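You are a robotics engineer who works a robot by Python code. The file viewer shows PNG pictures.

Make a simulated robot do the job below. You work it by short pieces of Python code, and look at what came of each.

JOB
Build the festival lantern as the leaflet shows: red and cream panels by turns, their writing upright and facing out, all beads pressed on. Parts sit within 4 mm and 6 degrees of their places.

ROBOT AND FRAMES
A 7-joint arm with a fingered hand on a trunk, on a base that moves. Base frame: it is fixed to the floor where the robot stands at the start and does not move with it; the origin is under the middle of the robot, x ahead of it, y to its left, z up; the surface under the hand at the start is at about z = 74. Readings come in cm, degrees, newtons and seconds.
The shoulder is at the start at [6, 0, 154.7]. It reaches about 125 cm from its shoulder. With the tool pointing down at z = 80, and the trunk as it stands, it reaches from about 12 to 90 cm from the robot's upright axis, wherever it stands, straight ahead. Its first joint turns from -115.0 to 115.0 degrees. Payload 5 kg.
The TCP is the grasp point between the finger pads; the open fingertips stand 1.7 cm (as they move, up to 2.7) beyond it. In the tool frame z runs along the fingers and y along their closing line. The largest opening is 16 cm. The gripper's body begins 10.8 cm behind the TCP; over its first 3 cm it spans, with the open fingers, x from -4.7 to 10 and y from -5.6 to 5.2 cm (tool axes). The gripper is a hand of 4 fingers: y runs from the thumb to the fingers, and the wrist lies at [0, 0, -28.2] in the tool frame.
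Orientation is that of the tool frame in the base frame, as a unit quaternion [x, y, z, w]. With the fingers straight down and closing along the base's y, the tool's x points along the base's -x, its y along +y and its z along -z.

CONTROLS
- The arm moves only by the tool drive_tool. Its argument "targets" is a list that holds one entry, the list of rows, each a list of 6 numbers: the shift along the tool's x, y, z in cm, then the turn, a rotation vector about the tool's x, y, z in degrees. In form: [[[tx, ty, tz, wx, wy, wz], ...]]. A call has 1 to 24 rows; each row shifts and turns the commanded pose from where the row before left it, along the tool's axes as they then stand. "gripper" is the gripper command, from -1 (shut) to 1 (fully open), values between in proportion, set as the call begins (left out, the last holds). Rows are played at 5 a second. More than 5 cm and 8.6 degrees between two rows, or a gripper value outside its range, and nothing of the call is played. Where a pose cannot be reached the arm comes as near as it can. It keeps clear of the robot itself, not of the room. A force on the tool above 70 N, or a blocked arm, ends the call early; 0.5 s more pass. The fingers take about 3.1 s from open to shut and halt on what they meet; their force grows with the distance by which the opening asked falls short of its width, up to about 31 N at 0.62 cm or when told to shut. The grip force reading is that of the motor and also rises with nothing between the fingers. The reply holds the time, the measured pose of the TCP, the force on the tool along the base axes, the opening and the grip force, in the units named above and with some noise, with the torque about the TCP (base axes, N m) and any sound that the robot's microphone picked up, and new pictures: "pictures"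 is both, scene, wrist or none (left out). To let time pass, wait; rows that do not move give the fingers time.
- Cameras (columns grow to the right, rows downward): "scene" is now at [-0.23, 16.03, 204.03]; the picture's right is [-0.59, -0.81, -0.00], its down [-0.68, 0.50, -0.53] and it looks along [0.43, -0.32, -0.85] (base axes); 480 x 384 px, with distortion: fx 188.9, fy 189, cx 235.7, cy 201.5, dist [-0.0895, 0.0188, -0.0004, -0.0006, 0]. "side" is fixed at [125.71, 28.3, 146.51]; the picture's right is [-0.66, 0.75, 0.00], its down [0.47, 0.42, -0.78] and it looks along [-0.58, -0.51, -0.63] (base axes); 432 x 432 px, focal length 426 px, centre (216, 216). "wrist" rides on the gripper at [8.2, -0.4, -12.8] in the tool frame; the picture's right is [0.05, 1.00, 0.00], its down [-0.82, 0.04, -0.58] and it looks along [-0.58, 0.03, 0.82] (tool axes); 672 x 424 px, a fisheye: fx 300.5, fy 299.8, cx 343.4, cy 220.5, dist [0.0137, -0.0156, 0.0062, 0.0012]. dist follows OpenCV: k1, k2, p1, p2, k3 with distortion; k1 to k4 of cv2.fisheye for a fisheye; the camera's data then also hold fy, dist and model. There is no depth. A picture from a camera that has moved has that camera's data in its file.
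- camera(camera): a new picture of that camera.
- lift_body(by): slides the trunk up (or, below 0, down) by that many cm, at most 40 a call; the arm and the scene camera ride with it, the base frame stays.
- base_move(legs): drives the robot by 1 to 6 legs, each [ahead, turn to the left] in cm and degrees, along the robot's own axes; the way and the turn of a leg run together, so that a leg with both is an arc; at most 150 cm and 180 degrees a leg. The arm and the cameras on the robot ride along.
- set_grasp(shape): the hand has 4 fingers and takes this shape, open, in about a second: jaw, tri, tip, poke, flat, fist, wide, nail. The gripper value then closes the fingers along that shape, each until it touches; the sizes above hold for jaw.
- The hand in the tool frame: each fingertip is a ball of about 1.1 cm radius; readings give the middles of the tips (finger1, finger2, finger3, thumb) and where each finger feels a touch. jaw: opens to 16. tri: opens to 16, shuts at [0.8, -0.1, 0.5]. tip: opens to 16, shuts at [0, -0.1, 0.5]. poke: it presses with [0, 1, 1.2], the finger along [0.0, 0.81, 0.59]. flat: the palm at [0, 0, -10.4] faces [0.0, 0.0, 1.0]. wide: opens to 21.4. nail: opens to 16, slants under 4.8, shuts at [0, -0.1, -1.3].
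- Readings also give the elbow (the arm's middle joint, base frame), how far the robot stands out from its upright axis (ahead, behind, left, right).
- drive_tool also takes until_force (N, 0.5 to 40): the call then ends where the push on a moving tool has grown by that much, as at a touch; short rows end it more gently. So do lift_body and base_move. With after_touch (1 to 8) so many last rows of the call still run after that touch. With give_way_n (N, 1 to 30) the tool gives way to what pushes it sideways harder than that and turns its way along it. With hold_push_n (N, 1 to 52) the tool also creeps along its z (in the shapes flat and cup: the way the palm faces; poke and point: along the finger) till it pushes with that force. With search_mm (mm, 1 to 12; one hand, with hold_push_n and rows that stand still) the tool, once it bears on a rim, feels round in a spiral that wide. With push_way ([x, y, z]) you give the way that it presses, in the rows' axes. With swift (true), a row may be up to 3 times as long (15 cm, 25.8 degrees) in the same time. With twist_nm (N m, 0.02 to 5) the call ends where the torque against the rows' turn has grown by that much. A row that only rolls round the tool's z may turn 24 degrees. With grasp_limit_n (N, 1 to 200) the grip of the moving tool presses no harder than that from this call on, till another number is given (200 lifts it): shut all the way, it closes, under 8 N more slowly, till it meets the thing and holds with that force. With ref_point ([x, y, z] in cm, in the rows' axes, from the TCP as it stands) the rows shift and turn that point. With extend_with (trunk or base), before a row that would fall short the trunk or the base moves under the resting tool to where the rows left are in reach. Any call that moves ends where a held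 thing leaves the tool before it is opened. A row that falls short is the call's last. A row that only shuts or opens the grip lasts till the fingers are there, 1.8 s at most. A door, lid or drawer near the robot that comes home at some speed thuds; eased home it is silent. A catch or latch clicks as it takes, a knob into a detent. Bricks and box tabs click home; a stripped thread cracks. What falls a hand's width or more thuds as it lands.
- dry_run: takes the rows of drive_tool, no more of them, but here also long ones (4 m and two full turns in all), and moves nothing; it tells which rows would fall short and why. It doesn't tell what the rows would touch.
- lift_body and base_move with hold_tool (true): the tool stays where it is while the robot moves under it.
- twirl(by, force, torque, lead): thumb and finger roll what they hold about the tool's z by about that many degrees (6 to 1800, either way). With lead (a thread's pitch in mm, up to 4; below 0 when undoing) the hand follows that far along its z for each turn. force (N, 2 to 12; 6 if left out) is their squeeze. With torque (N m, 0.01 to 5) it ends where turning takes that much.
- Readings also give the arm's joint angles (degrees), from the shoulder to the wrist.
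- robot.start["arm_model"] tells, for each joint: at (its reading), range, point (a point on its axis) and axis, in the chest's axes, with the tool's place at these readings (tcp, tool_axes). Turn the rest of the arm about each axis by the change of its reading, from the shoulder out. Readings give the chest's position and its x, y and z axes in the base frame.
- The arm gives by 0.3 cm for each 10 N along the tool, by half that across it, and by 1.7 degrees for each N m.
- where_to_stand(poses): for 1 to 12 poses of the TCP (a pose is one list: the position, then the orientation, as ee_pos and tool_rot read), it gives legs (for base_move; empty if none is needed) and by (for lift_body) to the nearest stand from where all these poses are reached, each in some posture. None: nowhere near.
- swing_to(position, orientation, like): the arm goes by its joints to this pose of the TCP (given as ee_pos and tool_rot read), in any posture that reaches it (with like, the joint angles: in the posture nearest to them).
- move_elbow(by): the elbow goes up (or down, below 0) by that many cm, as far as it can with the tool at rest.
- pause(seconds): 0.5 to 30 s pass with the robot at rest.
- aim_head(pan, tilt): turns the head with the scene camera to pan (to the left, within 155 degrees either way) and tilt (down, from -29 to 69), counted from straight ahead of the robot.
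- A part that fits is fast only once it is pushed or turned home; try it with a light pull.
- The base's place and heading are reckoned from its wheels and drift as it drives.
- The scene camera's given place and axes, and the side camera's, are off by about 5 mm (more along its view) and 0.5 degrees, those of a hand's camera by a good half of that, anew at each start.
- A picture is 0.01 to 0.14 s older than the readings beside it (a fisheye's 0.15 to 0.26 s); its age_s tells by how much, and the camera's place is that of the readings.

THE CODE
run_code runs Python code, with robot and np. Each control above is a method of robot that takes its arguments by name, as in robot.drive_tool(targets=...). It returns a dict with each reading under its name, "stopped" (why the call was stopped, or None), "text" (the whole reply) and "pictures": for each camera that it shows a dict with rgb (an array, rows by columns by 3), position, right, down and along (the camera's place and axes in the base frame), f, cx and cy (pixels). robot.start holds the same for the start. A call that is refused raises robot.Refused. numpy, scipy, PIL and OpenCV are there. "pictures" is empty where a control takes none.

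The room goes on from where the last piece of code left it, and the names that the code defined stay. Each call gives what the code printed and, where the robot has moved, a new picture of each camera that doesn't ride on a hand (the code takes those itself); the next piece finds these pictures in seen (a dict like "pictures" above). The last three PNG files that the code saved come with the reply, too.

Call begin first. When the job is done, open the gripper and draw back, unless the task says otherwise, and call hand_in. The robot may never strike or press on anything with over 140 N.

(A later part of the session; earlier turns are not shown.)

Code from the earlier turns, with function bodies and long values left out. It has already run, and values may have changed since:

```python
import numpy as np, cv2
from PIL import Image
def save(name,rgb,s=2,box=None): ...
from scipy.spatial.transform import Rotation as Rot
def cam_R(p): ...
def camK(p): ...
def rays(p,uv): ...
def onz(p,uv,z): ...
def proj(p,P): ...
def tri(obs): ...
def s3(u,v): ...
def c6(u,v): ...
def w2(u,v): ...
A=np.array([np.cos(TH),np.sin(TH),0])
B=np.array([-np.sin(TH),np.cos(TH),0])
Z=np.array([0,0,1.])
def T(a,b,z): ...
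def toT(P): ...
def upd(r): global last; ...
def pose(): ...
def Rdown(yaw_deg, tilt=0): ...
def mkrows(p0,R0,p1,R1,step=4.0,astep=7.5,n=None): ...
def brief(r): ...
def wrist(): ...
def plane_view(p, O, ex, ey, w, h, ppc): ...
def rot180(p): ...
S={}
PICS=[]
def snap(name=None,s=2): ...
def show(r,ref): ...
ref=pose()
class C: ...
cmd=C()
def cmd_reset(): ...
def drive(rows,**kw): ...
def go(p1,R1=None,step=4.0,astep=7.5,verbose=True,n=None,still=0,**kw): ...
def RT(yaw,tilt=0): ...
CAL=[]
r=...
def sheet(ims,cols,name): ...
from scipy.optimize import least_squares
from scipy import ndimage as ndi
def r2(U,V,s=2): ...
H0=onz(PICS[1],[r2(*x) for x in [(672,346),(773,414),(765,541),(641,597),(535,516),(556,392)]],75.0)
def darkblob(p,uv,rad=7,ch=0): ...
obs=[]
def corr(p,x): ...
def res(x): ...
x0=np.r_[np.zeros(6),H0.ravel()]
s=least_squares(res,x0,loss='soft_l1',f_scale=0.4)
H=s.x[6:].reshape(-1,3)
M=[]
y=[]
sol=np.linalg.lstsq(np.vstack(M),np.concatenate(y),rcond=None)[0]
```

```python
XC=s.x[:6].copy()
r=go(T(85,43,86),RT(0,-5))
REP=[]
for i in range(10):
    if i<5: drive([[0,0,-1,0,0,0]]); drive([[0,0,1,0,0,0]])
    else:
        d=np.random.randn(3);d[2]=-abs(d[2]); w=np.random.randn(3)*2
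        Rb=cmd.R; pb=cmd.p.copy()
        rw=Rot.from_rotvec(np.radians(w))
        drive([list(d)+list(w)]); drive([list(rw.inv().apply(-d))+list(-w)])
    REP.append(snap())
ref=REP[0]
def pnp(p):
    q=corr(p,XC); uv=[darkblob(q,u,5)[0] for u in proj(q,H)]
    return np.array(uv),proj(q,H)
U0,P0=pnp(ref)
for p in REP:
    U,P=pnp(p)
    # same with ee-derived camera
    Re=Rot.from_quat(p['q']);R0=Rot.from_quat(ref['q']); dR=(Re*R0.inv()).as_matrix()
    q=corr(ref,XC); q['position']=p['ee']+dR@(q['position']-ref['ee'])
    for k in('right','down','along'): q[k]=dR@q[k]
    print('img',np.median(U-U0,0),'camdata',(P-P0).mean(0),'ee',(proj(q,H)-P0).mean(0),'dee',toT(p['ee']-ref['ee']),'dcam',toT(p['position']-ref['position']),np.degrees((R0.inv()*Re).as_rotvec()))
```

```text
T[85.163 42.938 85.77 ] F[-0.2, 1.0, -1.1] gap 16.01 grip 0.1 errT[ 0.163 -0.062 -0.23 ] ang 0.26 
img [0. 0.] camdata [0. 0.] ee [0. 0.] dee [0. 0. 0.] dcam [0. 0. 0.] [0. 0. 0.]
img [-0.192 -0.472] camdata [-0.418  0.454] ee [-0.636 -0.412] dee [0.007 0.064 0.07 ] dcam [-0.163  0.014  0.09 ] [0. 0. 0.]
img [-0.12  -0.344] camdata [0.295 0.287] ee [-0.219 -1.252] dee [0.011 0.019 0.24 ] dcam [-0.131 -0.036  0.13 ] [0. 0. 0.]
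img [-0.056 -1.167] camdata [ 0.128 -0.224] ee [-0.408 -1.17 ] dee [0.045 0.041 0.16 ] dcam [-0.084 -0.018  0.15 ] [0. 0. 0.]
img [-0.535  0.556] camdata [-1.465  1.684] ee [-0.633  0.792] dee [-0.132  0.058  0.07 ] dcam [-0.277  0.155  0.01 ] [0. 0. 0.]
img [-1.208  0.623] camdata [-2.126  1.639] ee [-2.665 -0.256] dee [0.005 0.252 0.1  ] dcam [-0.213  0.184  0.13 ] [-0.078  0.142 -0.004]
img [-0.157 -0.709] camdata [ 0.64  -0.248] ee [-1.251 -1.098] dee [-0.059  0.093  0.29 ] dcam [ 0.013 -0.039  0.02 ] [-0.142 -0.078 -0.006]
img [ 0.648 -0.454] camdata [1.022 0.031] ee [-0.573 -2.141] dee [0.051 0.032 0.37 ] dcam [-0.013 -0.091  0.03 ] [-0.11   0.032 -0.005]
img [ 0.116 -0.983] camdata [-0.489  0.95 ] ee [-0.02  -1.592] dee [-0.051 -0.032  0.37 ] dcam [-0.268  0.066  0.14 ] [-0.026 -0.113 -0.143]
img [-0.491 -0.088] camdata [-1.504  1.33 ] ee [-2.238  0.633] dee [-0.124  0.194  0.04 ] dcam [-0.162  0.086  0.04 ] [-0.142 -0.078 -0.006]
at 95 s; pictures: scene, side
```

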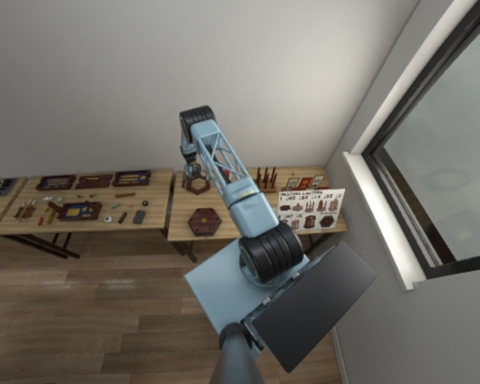

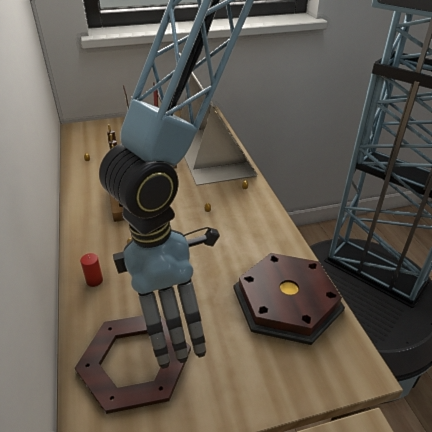

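```python
for a,b,z,yaw,tilt in [(90,43,80,0,-10),(84,43,80,0,10),(88,50,80,-60,0),(88,36,81,60,0),(86,36,82,110,0),(90,43,86,0,-30),(80,43,84,0,25)]:
    r=go(T(a,b,z),RT(yaw,tilt),verbose=False)
    pm,Rm=pose(); print(toT(pm-cmd.p),np.degrees((cmd.R.inv()*Rm).as_rotvec()),r['joint angles'])
    if r['stopped']: break
    CAL.append(snap())
r=go(T(75,40,98),RT(0,0))
ts=[];rs=[]
for p in PICS:
    R=Rot.from_quat(p['q']); ts.append(R.inv().apply(p['position']-p['ee'])); rs.append((R.inv()*Rot.from_matrix(cam_R(p))).as_quat())
TN=np.mean(ts,0);RN=Rot.from_quat(rs).mean();print(TN,np.std(ts,0),RN.as_matrix())
TN=np.array([8.15,-0.42,-12.78])
def fused(p):
    # tool pose from both sources
    Re=Rot.from_quat(p['q']); Rc=Rot.from_matrix(cam_R(p))*RN.inv()
    R=Rot.concatenate([Re,Rc]).mean()
    pc=p['position']-R.apply(TN)
    return (0.45*p['ee']+0.55*pc),R
def mkcam(p,P,R,x):
    q=dict(p); Rc=(R*RN); q['position']=P+R.apply(TN)+Rc.apply(x[:3])
    q['right'],q['down'],q['along']=(Rc*Rot.from_rotvec(np.radians(x[3:6]))).as_matrix().T
    q['P']=P;q['R']=R
    return q
def cam(p,x=None): 
    P,R=fused(p); return mkcam(p,P,R,XC if x is None else x)
def top_view(q,c,half,ppc):
    # image up = +a, image right = -b
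    return plane_view(q,np.array(c)+A*half+B*half,-B,-A,2*half,2*half,ppc)
ims=[top_view(cam(p),H[j],1.2,40) for j in range(6) for p in CAL[::1][:12]+CAL[12:16]]
sheet(ims,16,'a.png')
```

```text
[-0.069 -0.007 -0.055] [0.106 0.212 0.052] [11.3, 91.1, 3.1, 44.0, 0.5, 54.6, -68.8]
[-0.168  0.207  0.155] [-0.137  0.106 -0.166] [1.9, 77.7, -4.6, 80.4, -1.1, 13.4, -59.1]
[ 0.01  -0.005  0.018] [-0.    -0.    -0.148] [-3.2, 88.2, -14.8, 54.1, 23.4, 40.1, -13.0]
[ 0.104 -0.053  0.017] [ 0.144 -0.171 -0.32 ] [18.5, 80.1, 8.9, 70.8, -17.6, 30.1, -119.2]
[ 0.013 -0.048 -0.07 ] [ 0.141 -0.016 -0.086] [23.8, 79.1, 17.8, 75.5, -35.9, 30.8, -155.9]
[0. 0. 0.] [0. 0. 0.] [12.1, 104.0, 12.0, 11.6, -8.6, 88.7, -93.4]
[-0.07 -0.03  0.  ] [ 0.031 -0.025 -0.119] [-13.3, 73.6, -16.8, 98.0, 5.3, -9.5, -51.9]
T[75.027 39.875 97.83 ] F[0.0, -0.6, -0.7] gap 16.01 grip 0.1 errT[ 0.027 -0.125 -0.17 ] ang 0.46 
[  8.068  -0.45  -12.748] [0.114 0.098 0.106] [[ 0.051 -0.815 -0.577]
 [ 0.999  0.042  0.03 ]
 [-0.    -0.577  0.816]]
at 117 s; pictures: scene, side, a.png
```

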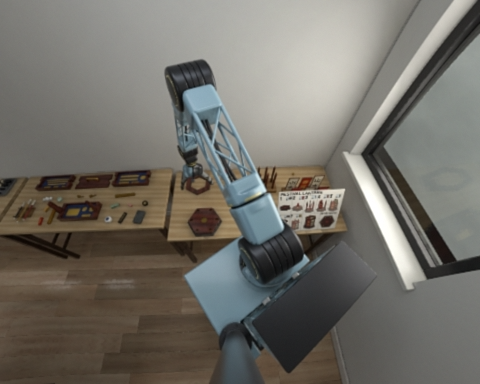

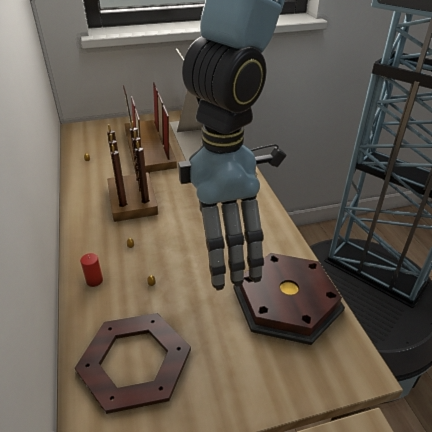

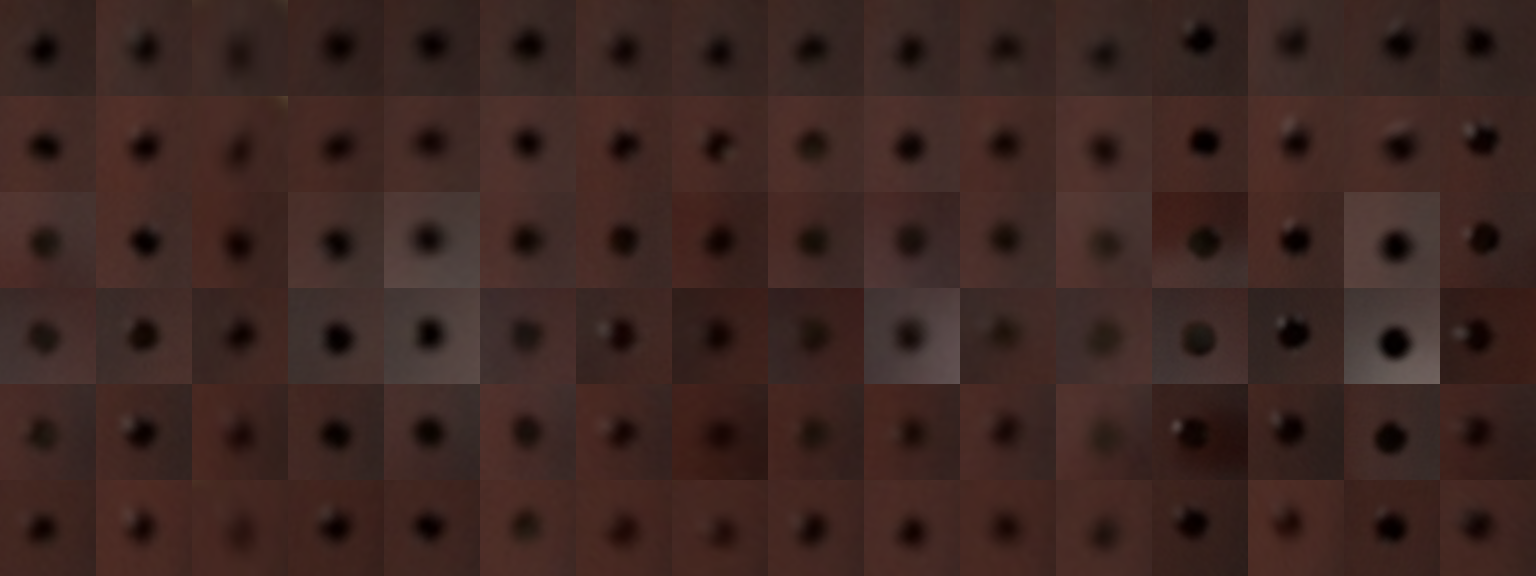

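```python
def hole_rect(q,c):
    im=top_view(q,c,1.0,30).astype(float); g=im[...,0]
    yy,xx=np.mgrid[:60,:60]; X=(xx+.5)/30-1; Y=(yy+.5)/30-1
    m=X**2+Y**2<0.85**2
    def f(w):
        rr=np.hypot(X[m]-w[0],Y[m]-w[1])
        return (w[2]+w[3]*X[m]+w[4]*Y[m])*(1-w[5]/(1+np.exp((rr-0.35)/abs(w[6]))))-g[m]
    s=least_squares(f,[0,0,np.median(g),0,0,.7,.06],loss='soft_l1',f_scale=3)
    w=s.x; return c-B*w[0]-A*w[1],w[5],np.std(s.fun)/w[2]
obs=[]
for k,p in enumerate(CAL):
    q=cam(p)
    for j in range(6):
        uv=proj(q,H[j])[0]
        if not(20<uv[0]<650 and 15<uv[1]<360): continue
        X,c,e=hole_rect(q,H[j])
        if c>0.3 and e<0.15 and np.linalg.norm(X-H[j])<0.35: obs.append((k,j,proj(q,X)[0]))
print(len(obs))
FU=[fused(p) for p in CAL]; n=len(CAL)
def hexpts(c,r,ph): 
    an=np.radians(ph+60*np.arange(6)); return np.array(c)+r*(np.cos(an)[:,None]*A+np.sin(an)[:,None]*B)
def res(x):
    Hh=hexpts(x[6:9],x[9],x[10])[[0,5,4,3,2,1]]; d=x[11:].reshape(n,6)
    Q=[mkcam(CAL[k],FU[k][0]+d[k,:3],Rot.from_rotvec(np.radians(d[k,3:]))*FU[k][1],x[:6]) for k in range(n)]
    e=np.concatenate([proj(Q[k],Hh[j])[0]-uv for k,j,uv in obs])/0.25
    return np.r_[e,(d[:,:3]/0.05).ravel(),(d[:,3:]/0.08).ravel(),x[:3]/0.5,x[3:6]/0.5]
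x0=np.r_[XC,H.mean(0),8.62,-4.5,np.zeros(6*n)]
s=least_squares(res,x0,loss='soft_l1',f_scale=2)
sd=np.sqrt(np.diag(np.linalg.inv(s.jac.T@s.jac)))
print(s.x[:6],toT(s.x[6:9]),s.x[9:11]);print(sd[:11]);print(np.std(s.fun[:2*len(obs)])*.25);print(s.x[11:].reshape(n,6).std(0))
print('cam in tool',TN+RN.apply(s.x[:3]))
```

```text
code15:8: RuntimeWarning: overflow encountered in exp
  return (w[2]+w[3]*X[m]+w[4]*Y[m])*(1-w[5]/(1+np.exp((rr-0.35)/abs(w[6]))))-g[m]
113
[-0.094 -0.052 -0.324 -0.004 -0.209  0.133] [92.886 43.338 75.134] [ 8.502 -4.087]
[0.042 0.049 0.083 0.05  0.077 0.112 0.019 0.02  0.065 0.018 0.128]
0.11720615154536541
[0.026 0.036 0.032 0.027 0.031 0.033]
cam in tool [  8.374  -0.526 -13.014]
at 117 s; pictures: none, as the robot has not moved
```

```python
XC=s.x[:6].copy(); RINGC=s.x[6:9].copy(); RINGPH=s.x[10]
BV=[]
for a,b,z,yaw,tilt in [(60,38.7,86,0,-25),(54,38.7,85,0,0),(60,45,85,-85,0),(60,32,85,85,0),(66,34,85,130,0)]:
    r=go(T(a,b,z),RT(yaw,tilt),verbose=False)
    print(r['joint angles'])
    if r['stopped']: break
    BV.append(snap())
r=go(T(62,35,100),RT(0,0))
def gam(im,g=0.6): return (255*(im/255.)**g).astype(np.uint8)
sheet([gam(top_view(cam(p),T(59.8,38.7,78.3),12,25)) for p in BV[:4]],2,'a.png')
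save('b.png',rot180(BV[1]),2)
```

```text
[13.8, 70.9, 10.0, 97.3, 1.2, 35.3, -67.0]
[-3.7, 65.5, 0.4, 119.7, 3.3, -5.2, -57.0]
[-11.1, 66.5, -6.2, 108.2, 45.5, 8.1, -8.9]
[3.1, 65.3, -3.4, 118.0, -45.0, -4.6, -102.0]
[16.8, 67.1, 10.7, 109.0, -66.3, 10.9, -134.0]
T[ 62.131  34.927 100.11 ] F[0.5, 0.0, -0.1] gap 16.01 grip 0.0 errT[ 0.131 -0.073  0.11 ] ang 0.29
at 137 s; pictures: scene, side, a.png, b.png
```

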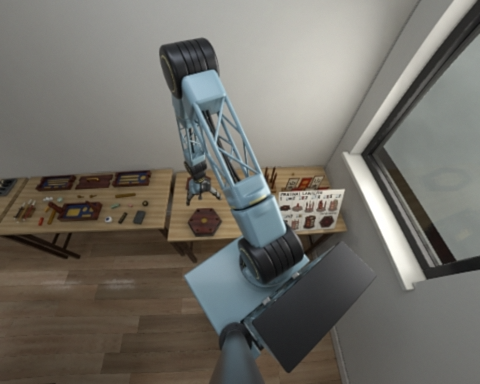

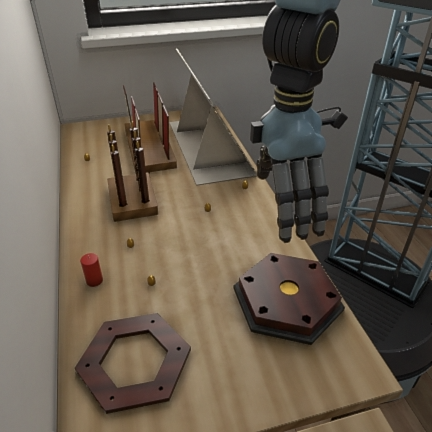

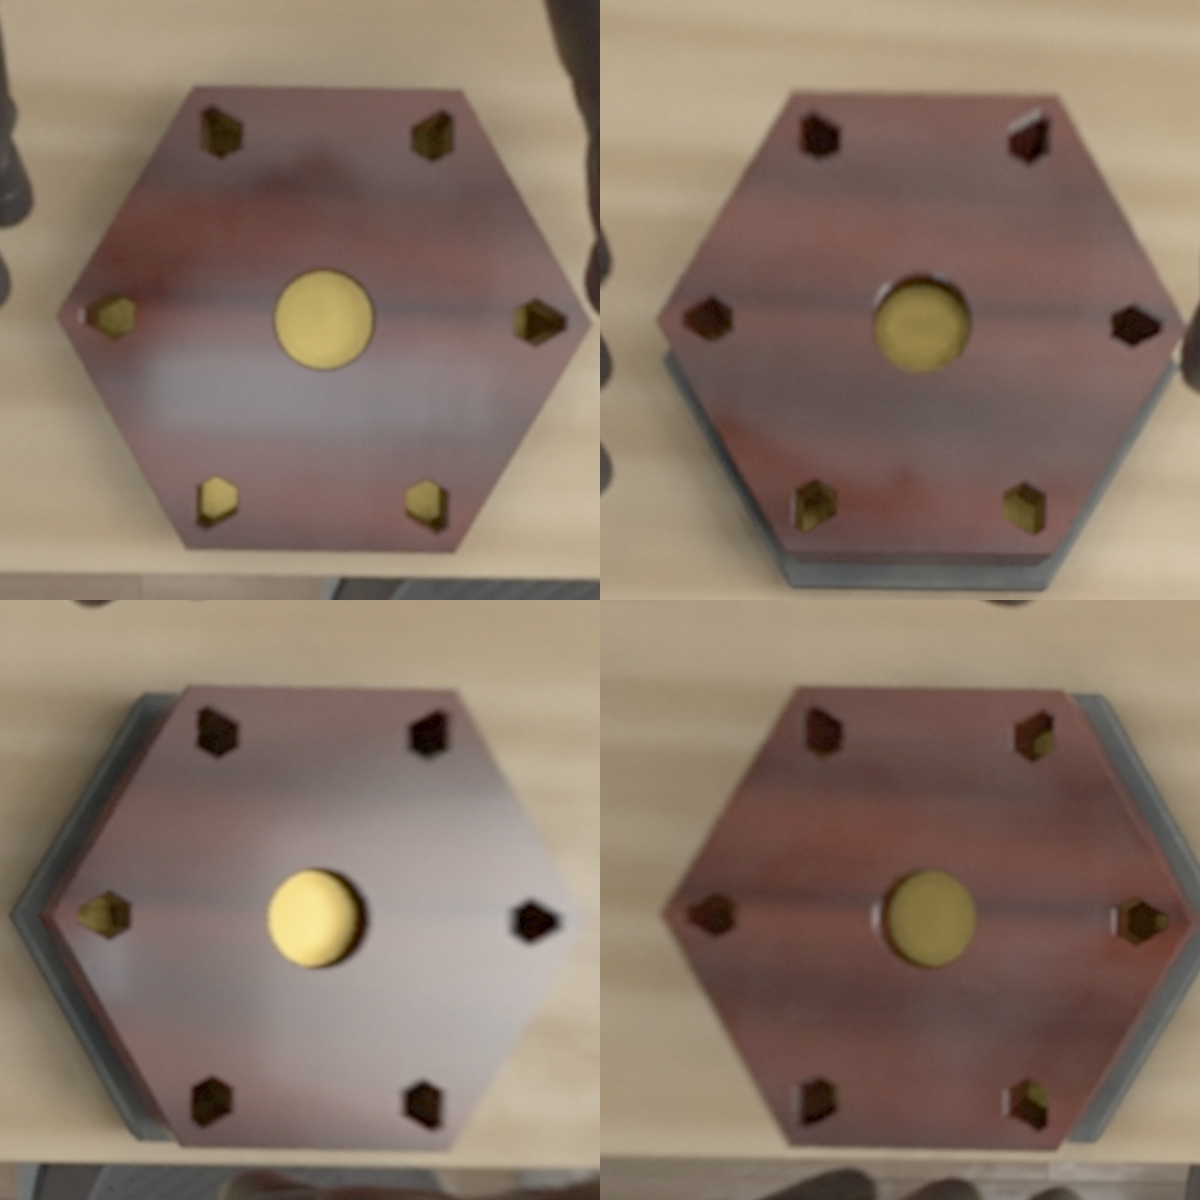

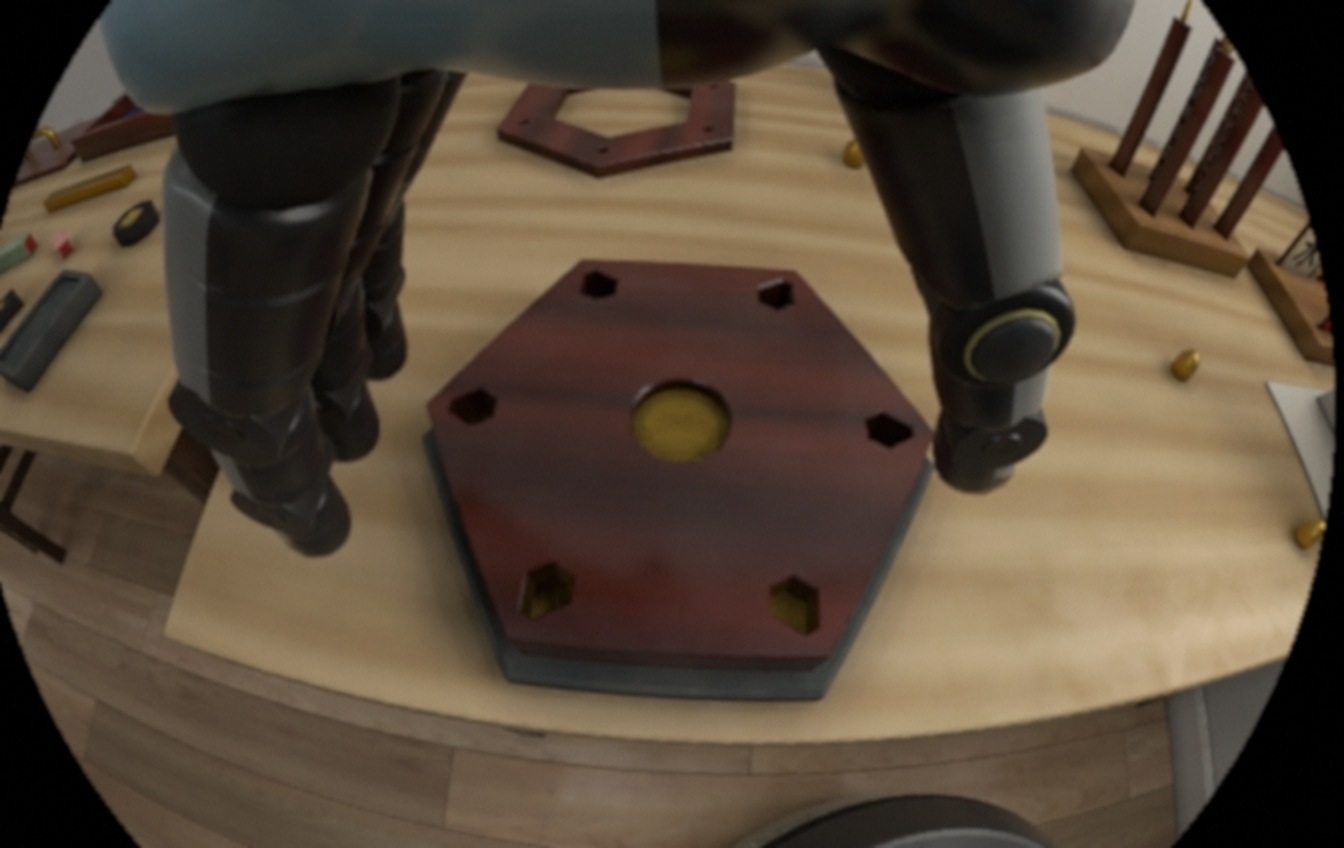

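```python
# pin tips from earlier survey pictures
pa,pb=S['a'],S['b']
def wp(p):
    q=corr(p,XC); return q
for ua,ub in [((791,403),(412,467)),((784,333),(437,391))]:
    X,e=tri([(wp(pa),r2(*ua)),(wp(pb),r2(*ub))]);print(toT(X),e)
r=go(T(75,-5,106),RT(0,0))
PV=[]
r=go(T(83,-5,101),RT(0,0));PV.append(snap('a.png'))
r=go(T(90,-5,102),RT(0,-20));PV.append(snap('b.png'));print(r['joint angles'])
```

```text
[ 83.903 -13.067  94.581] [array([-0.2, -0.9]), array([0.2, 0.9])]
[ 89.889 -13.137  94.455] [array([-0.2, -1.3]), array([0.2, 1.4])]
T[ 75.18   -4.873 105.98 ] F[0.1, 0.1, 0.3] gap 16.01 grip 0.1 errT[ 0.18   0.127 -0.02 ] ang 0.33 
T[ 82.968  -4.949 100.95 ] F[-0.3, -0.4, 1.0] gap 16.01 grip 0.1 errT[-0.032  0.051 -0.05 ] ang 0.41 
T[ 89.91   -4.984 102.15 ] F[-0.4, 0.2, 0.2] gap 16.01 grip 0.0 errT[-0.09   0.016  0.15 ] ang 0.13 
[47.5, 69.2, 8.7, 63.8, -12.6, 67.7, -93.4]
at 143 s; pictures: scene, side, a.png, b.png
```

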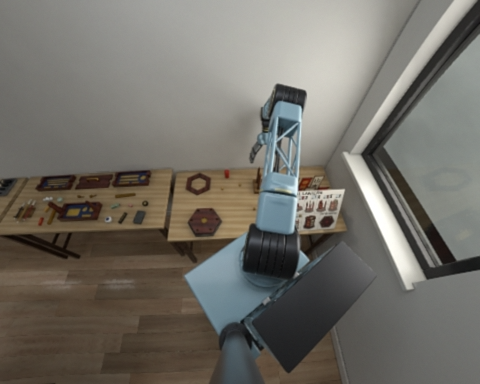

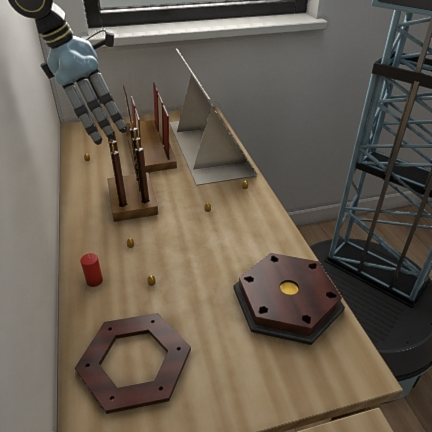

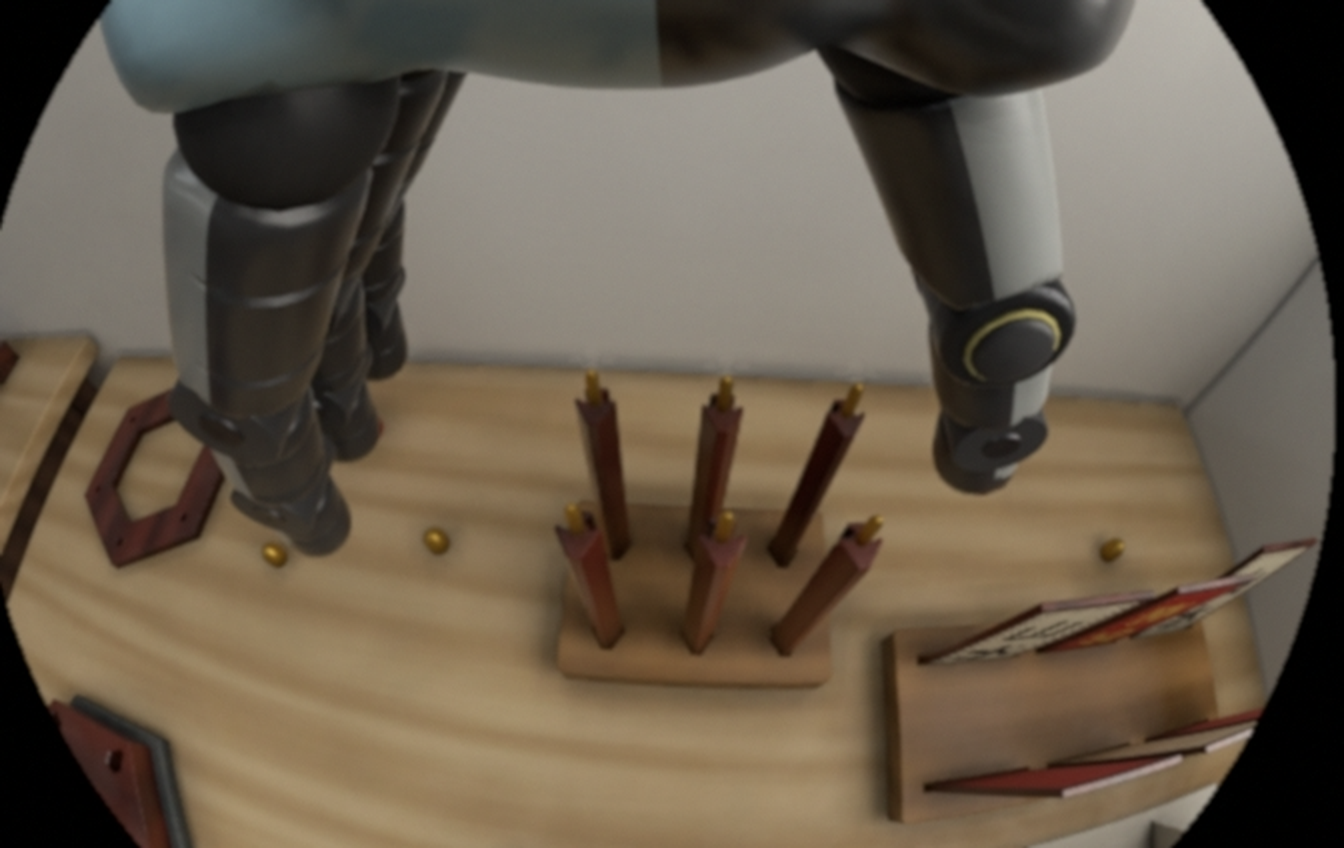

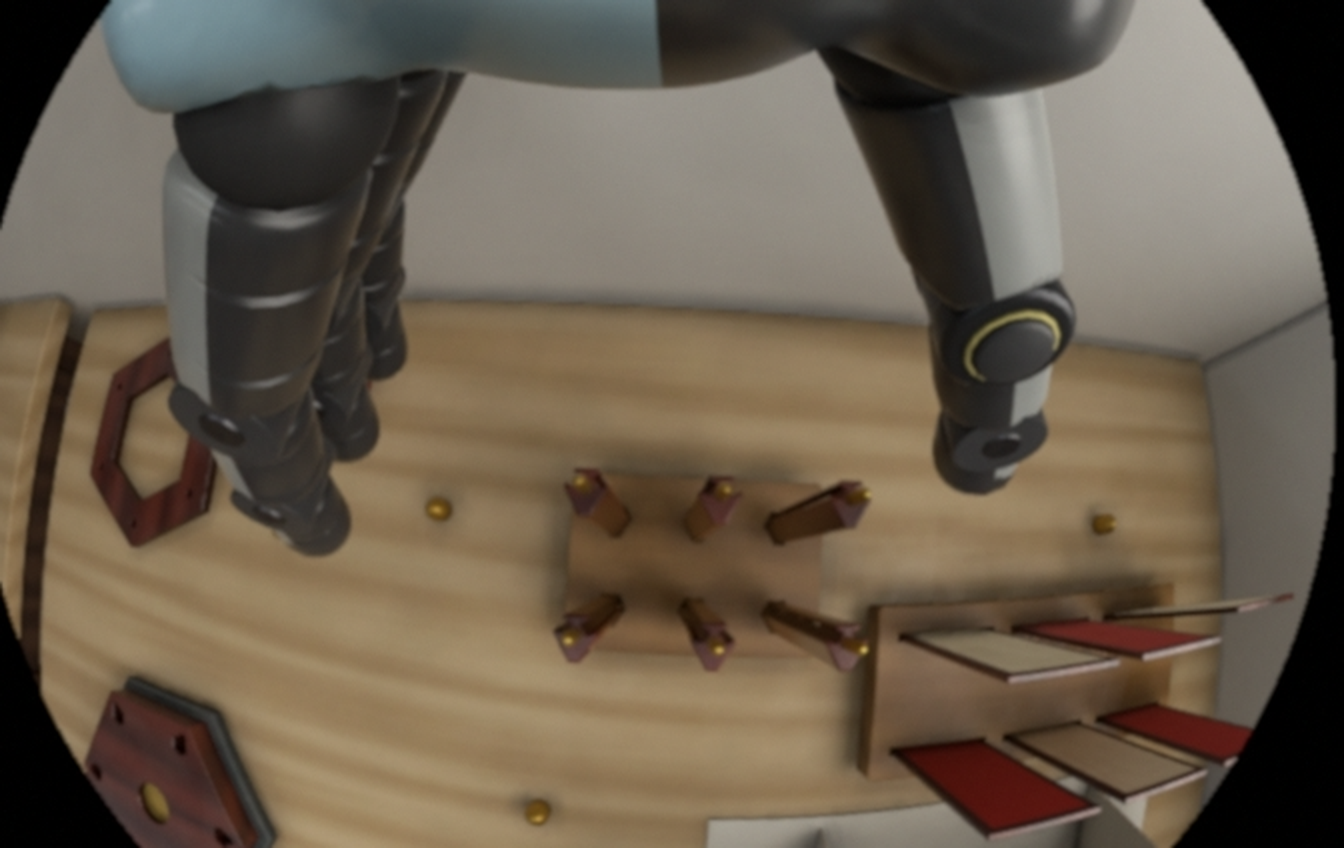

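```python
r=go(T(87,5,104),RT(90,0));print(r['joint angles'])
r=go(T(87,4.5,91),RT(90,-8),step=2)
PV.append(snap('a.png'))
q=cam(PV[-1])
Image.fromarray(gam(top_view(q,T(87,-2.3,93.0),6,90))).save('b.png')
r=go(T(87,5,104),RT(90,0))
```

```text
T[ 87.057   5.12  103.97 ] F[-0.1, -0.6, 0.1] gap 16.01 grip 0.1 errT[ 0.057  0.12  -0.03 ] ang 0.35 
[55.5, 57.5, 26.9, 93.8, -38.6, 38.2, -155.7]
T[87.017  4.478 90.98 ] F[-0.1, 0.1, 1.0] gap 16.01 grip 0.0 errT[ 0.017 -0.022 -0.02 ] ang 0.11 
T[ 87.103   5.067 103.94 ] F[-0.1, -0.5, -0.1] gap 16.01 grip 0.1 errT[ 0.103  0.067 -0.06 ] ang 0.49
at 149 s; pictures: scene, side, a.png, b.png
```

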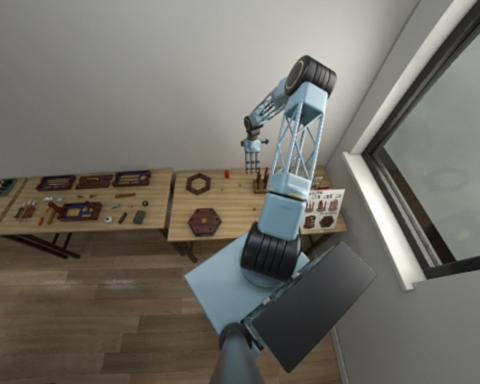

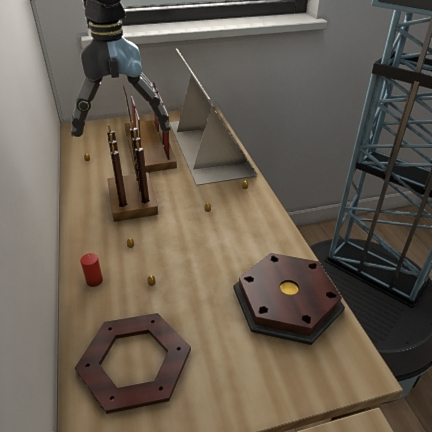

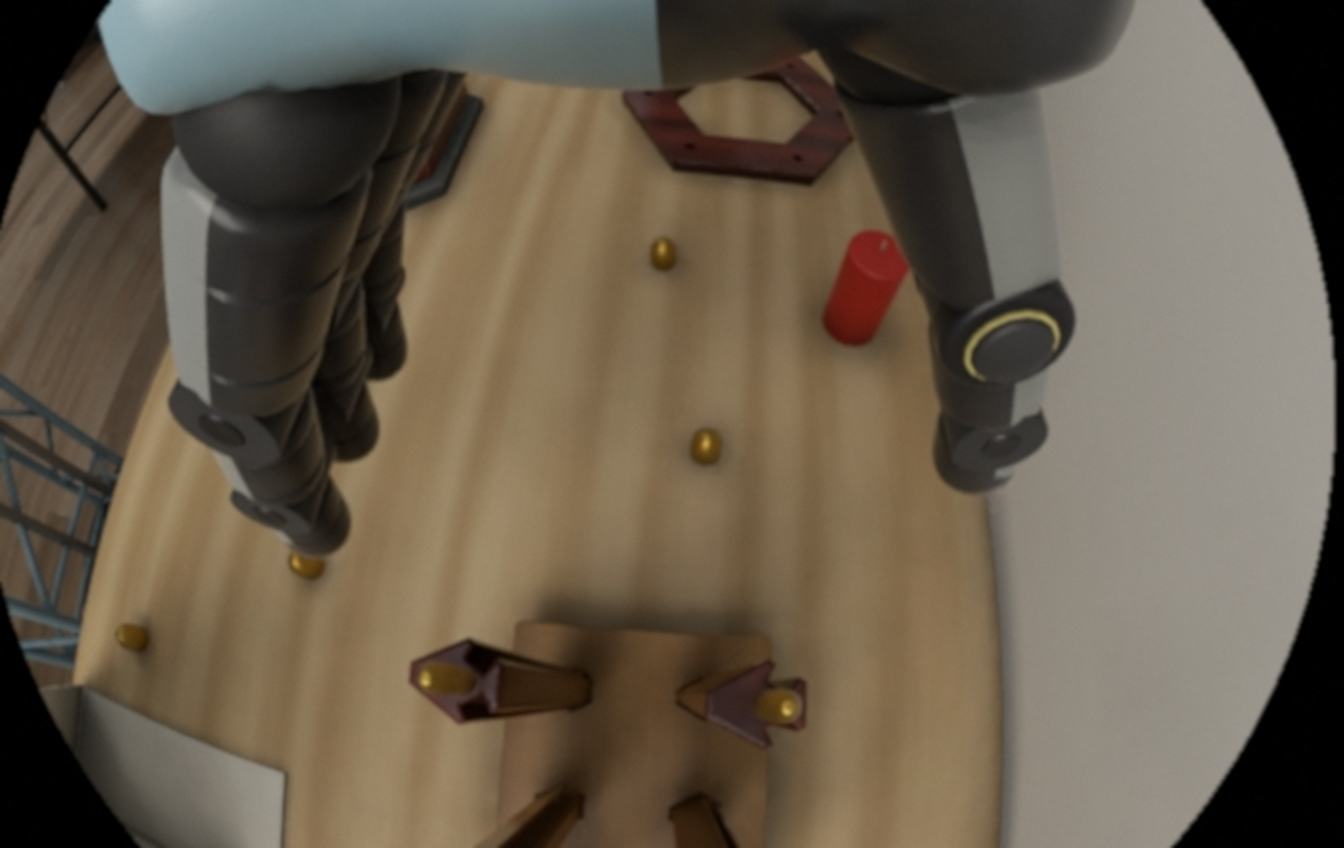

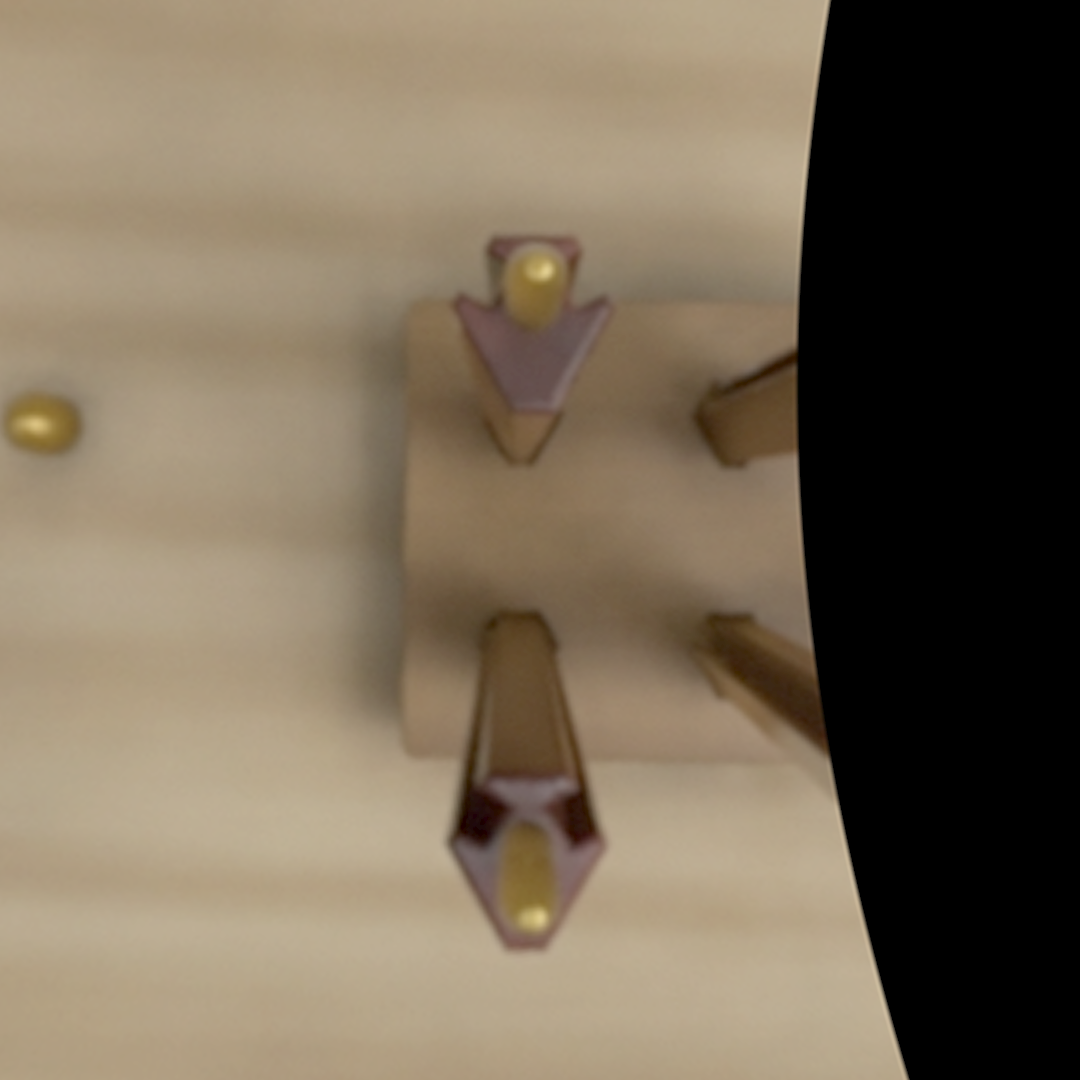

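```python
r=go(T(72,50,112),RT(90,0))
ims=[];ws=[]
def side(): return robot.camera(camera='side')['pictures']['side']
def gv(w): return float(np.clip(w/8.0-1,-1,1))
for sh in ['jaw','tri','tip','nail']:
    r=upd(robot.set_grasp(shape=sh))
    for w in [4,1.5]:
        r=drive([[0]*6]*10,gripper=gv(w))
        print(sh,w,r['finger_gap'],r['fingertips'])
    sp=side(); u,v=proj(sp,cmd.p+Z*7)[0].astype(int)
    ims.append(cv2.resize(gam(sp['rgb'][max(v-70,0):max(v-70,0)+140,u-70:u+70]),(560,560),interpolation=cv2.INTER_CUBIC))
    ws.append(gam(rot180(snap()),0.8))
sheet(ims,2,'a.png');sheet(ws,2,'b.png')
```

```text
T[ 71.694  50.135 112.18 ] F[0.0, 0.1, 1.0] gap 16.01 grip 0.1 errT[-0.306  0.135  0.18 ] ang 0.26 
jaw 4 4.11 [[3.03, 3.04, 0.59], [0.0, 2.98, 0.61], [-3.0, 2.97, 0.6], [-0.04, -3.16, 0.31]]
jaw 1.5 1.37 [[2.97, 1.8, 0.59], [-0.02, 1.77, 0.59], [-2.94, 1.83, 0.54], [-0.03, -1.83, 0.35]]
tri 4 4.13 [[2.95, 2.98, 0.57], [0.05, 2.99, 0.6], [-2.97, 12.4, -1.39], [-0.09, -3.3, 0.41]]
tri 1.5 1.44 [[2.98, 1.85, 0.74], [0.06, 1.78, 0.67], [-3.0, 12.46, -1.49], [-0.01, -1.95, 0.4]]
tip 4 4.05 [[3.02, 12.27, -1.29], [0.0, 3.08, 0.6], [-2.98, 12.19, -1.35], [0.05, -3.36, 0.36]]
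tip 1.5 1.49 [[2.95, 12.13, -1.08], [0.03, 1.61, 0.57], [-2.98, 12.46, -1.35], [0.01, -2.01, 0.38]]
nail 4 3.9 [[2.94, 12.43, -1.47], [-0.04, 3.07, -1.18], [-3.01, 12.55, -1.53], [0.02, -3.34, -1.41]]
nail 1.5 1.55 [[3.0, 12.06, -1.17], [-0.07, 1.76, -1.18], [-3.01, 12.55, -1.53], [0.01, -2.08, -1.33]]
at 189 s; pictures: scene, side, a.png, b.png
```

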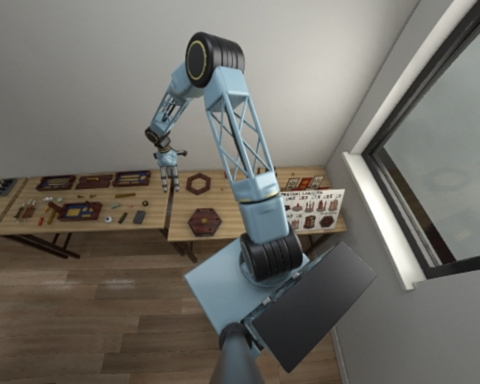

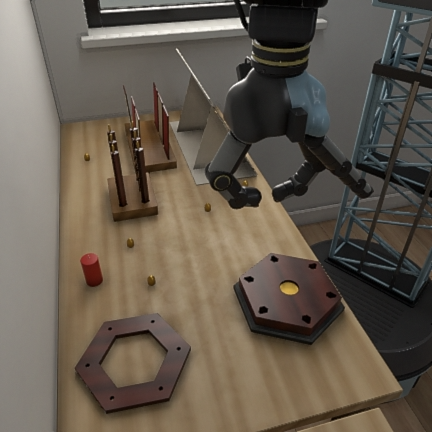

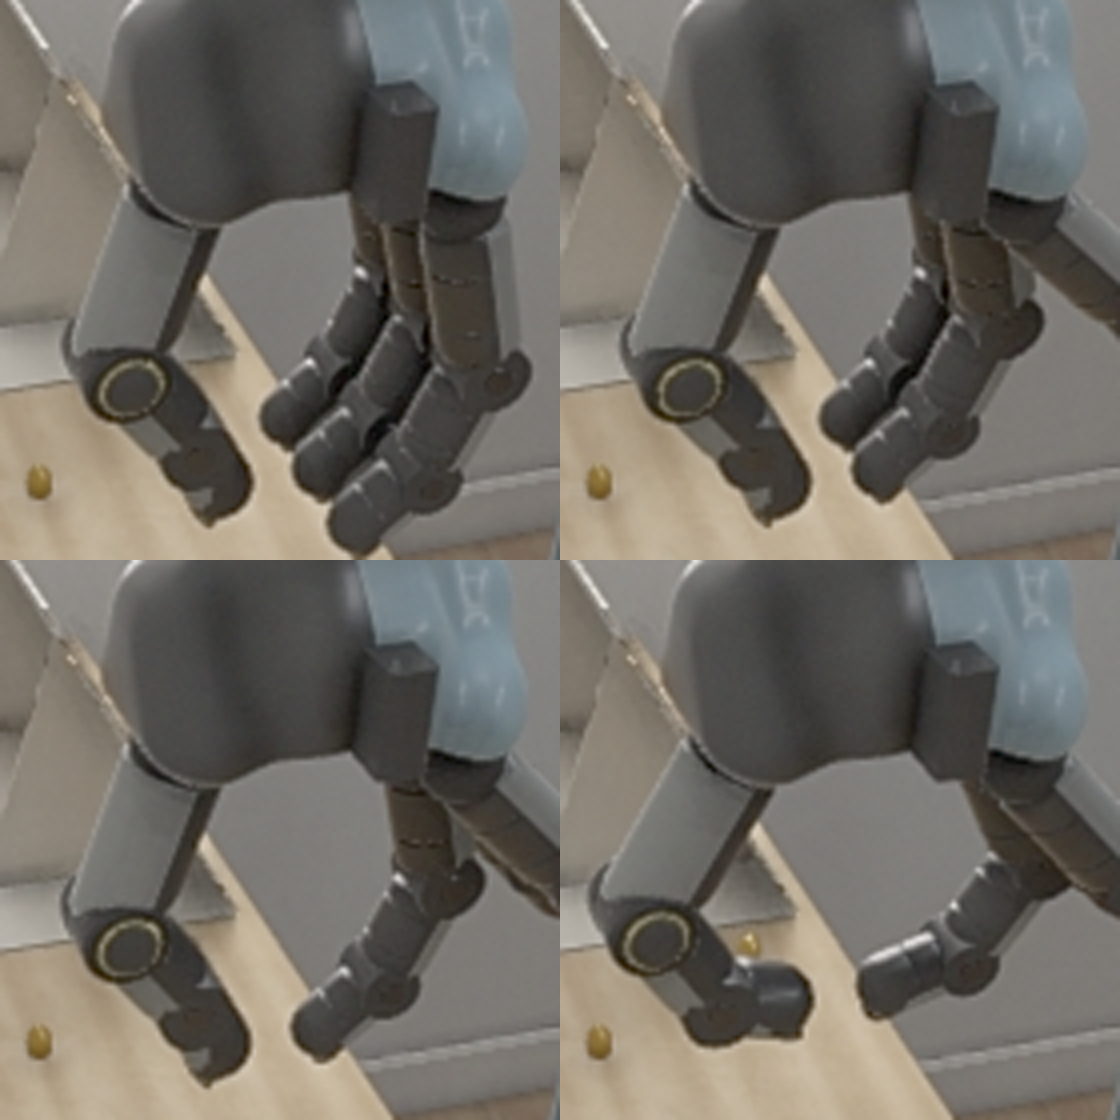

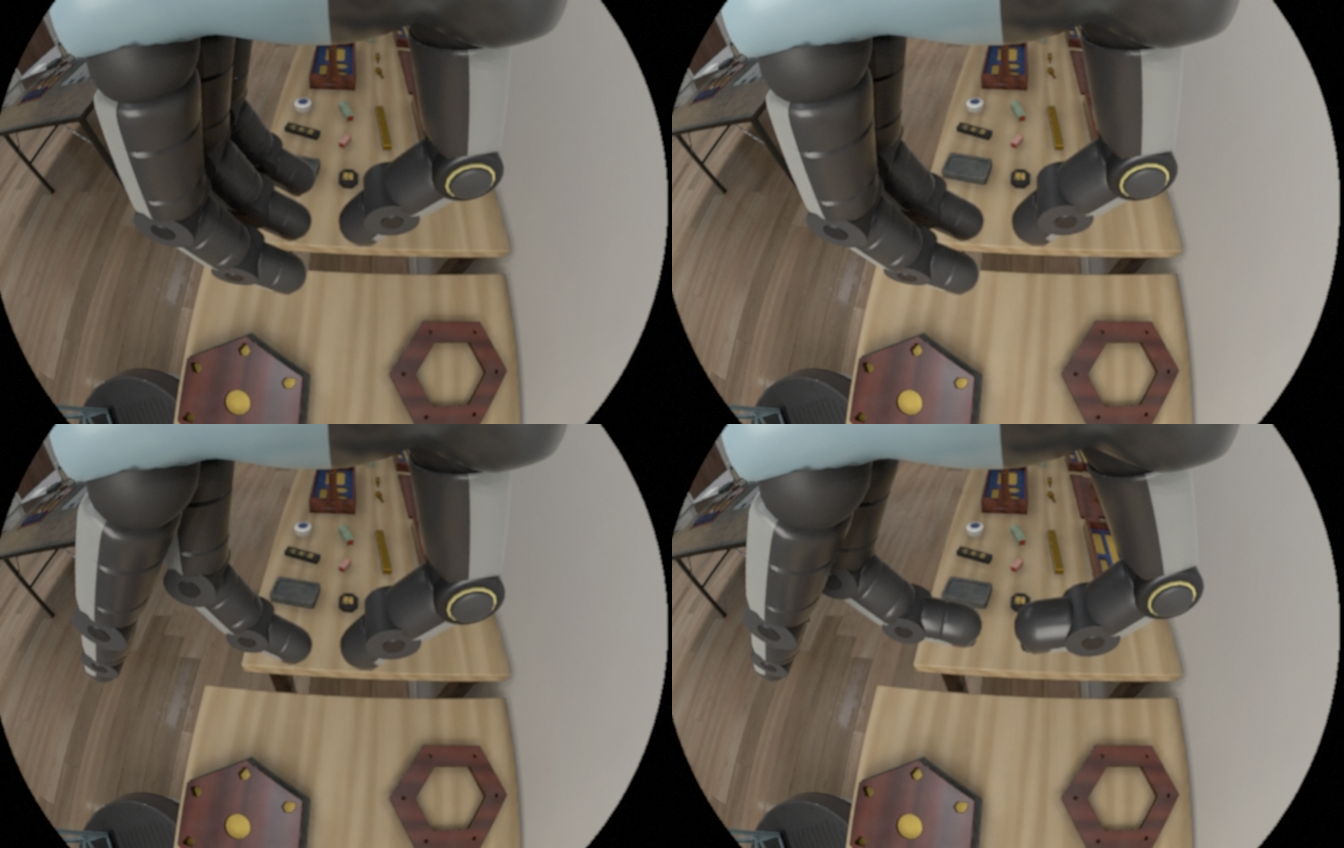

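```python
r=upd(robot.set_grasp(shape='tip'))
r=go(T(72,55,116),RT(64,37));print(r['joint angles'])
def grid(im,x0,y0,ppc,step=1,sx=1,sy=1):
    im=im.copy();h,w=im.shape[:2]
    for i in range(0,int(w/ppc)+1,step):
        for j in range(0,int(h/ppc)+1,step):
            cv2.circle(im,(int(i*ppc),int(j*ppc)),1,(0,255,0),-1)
        cv2.putText(im,str(x0+sx*i),(int(i*ppc)-6,12),0,0.4,(255,255,0),1)
    for j in range(0,int(h/ppc)+1,step): cv2.putText(im,str(y0+sy*j),(0,int(j*ppc)+4),0,0.4,(255,255,0),1)
    return im
ims=[]
for w in [3.2,1.8]:
    r=drive([[0]*6]*8,gripper=gv(w)); print(r['fingertips'])
    sp=side(); P,R=pose()
    im=plane_view(sp,P+R.apply([0,-10,-9]),R.apply([0,1,0]),R.apply([0,0,1]),24,12,50)
    im=grid(gam(im),-10,-9,50)
    for t in r['fingertips']: cv2.circle(im,(int((t[1]+10)*50),int((t[2]+9)*50)),55,(255,0,0),1)
    ims.append(im)
sheet(ims,1,'a.png')
```

```text
T[ 72.163  55.136 115.95 ] F[1.1, -0.2, -0.1] gap 15.93 grip 0.1 errT[ 0.163  0.136 -0.05 ] ang 0.07 
[25.5, 42.8, 29.5, 117.8, -25.2, -7.1, -103.8]
[[3.02, 12.34, -1.28], [-0.06, 2.55, 0.65], [-3.04, 11.54, -0.81], [0.09, -2.76, 0.4]]
[[2.98, 12.53, -1.49], [0.04, 1.9, 0.65], [-3.01, 11.81, -0.85], [-0.03, -2.21, 0.35]]
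at 199 s; pictures: scene, side, a.png
```

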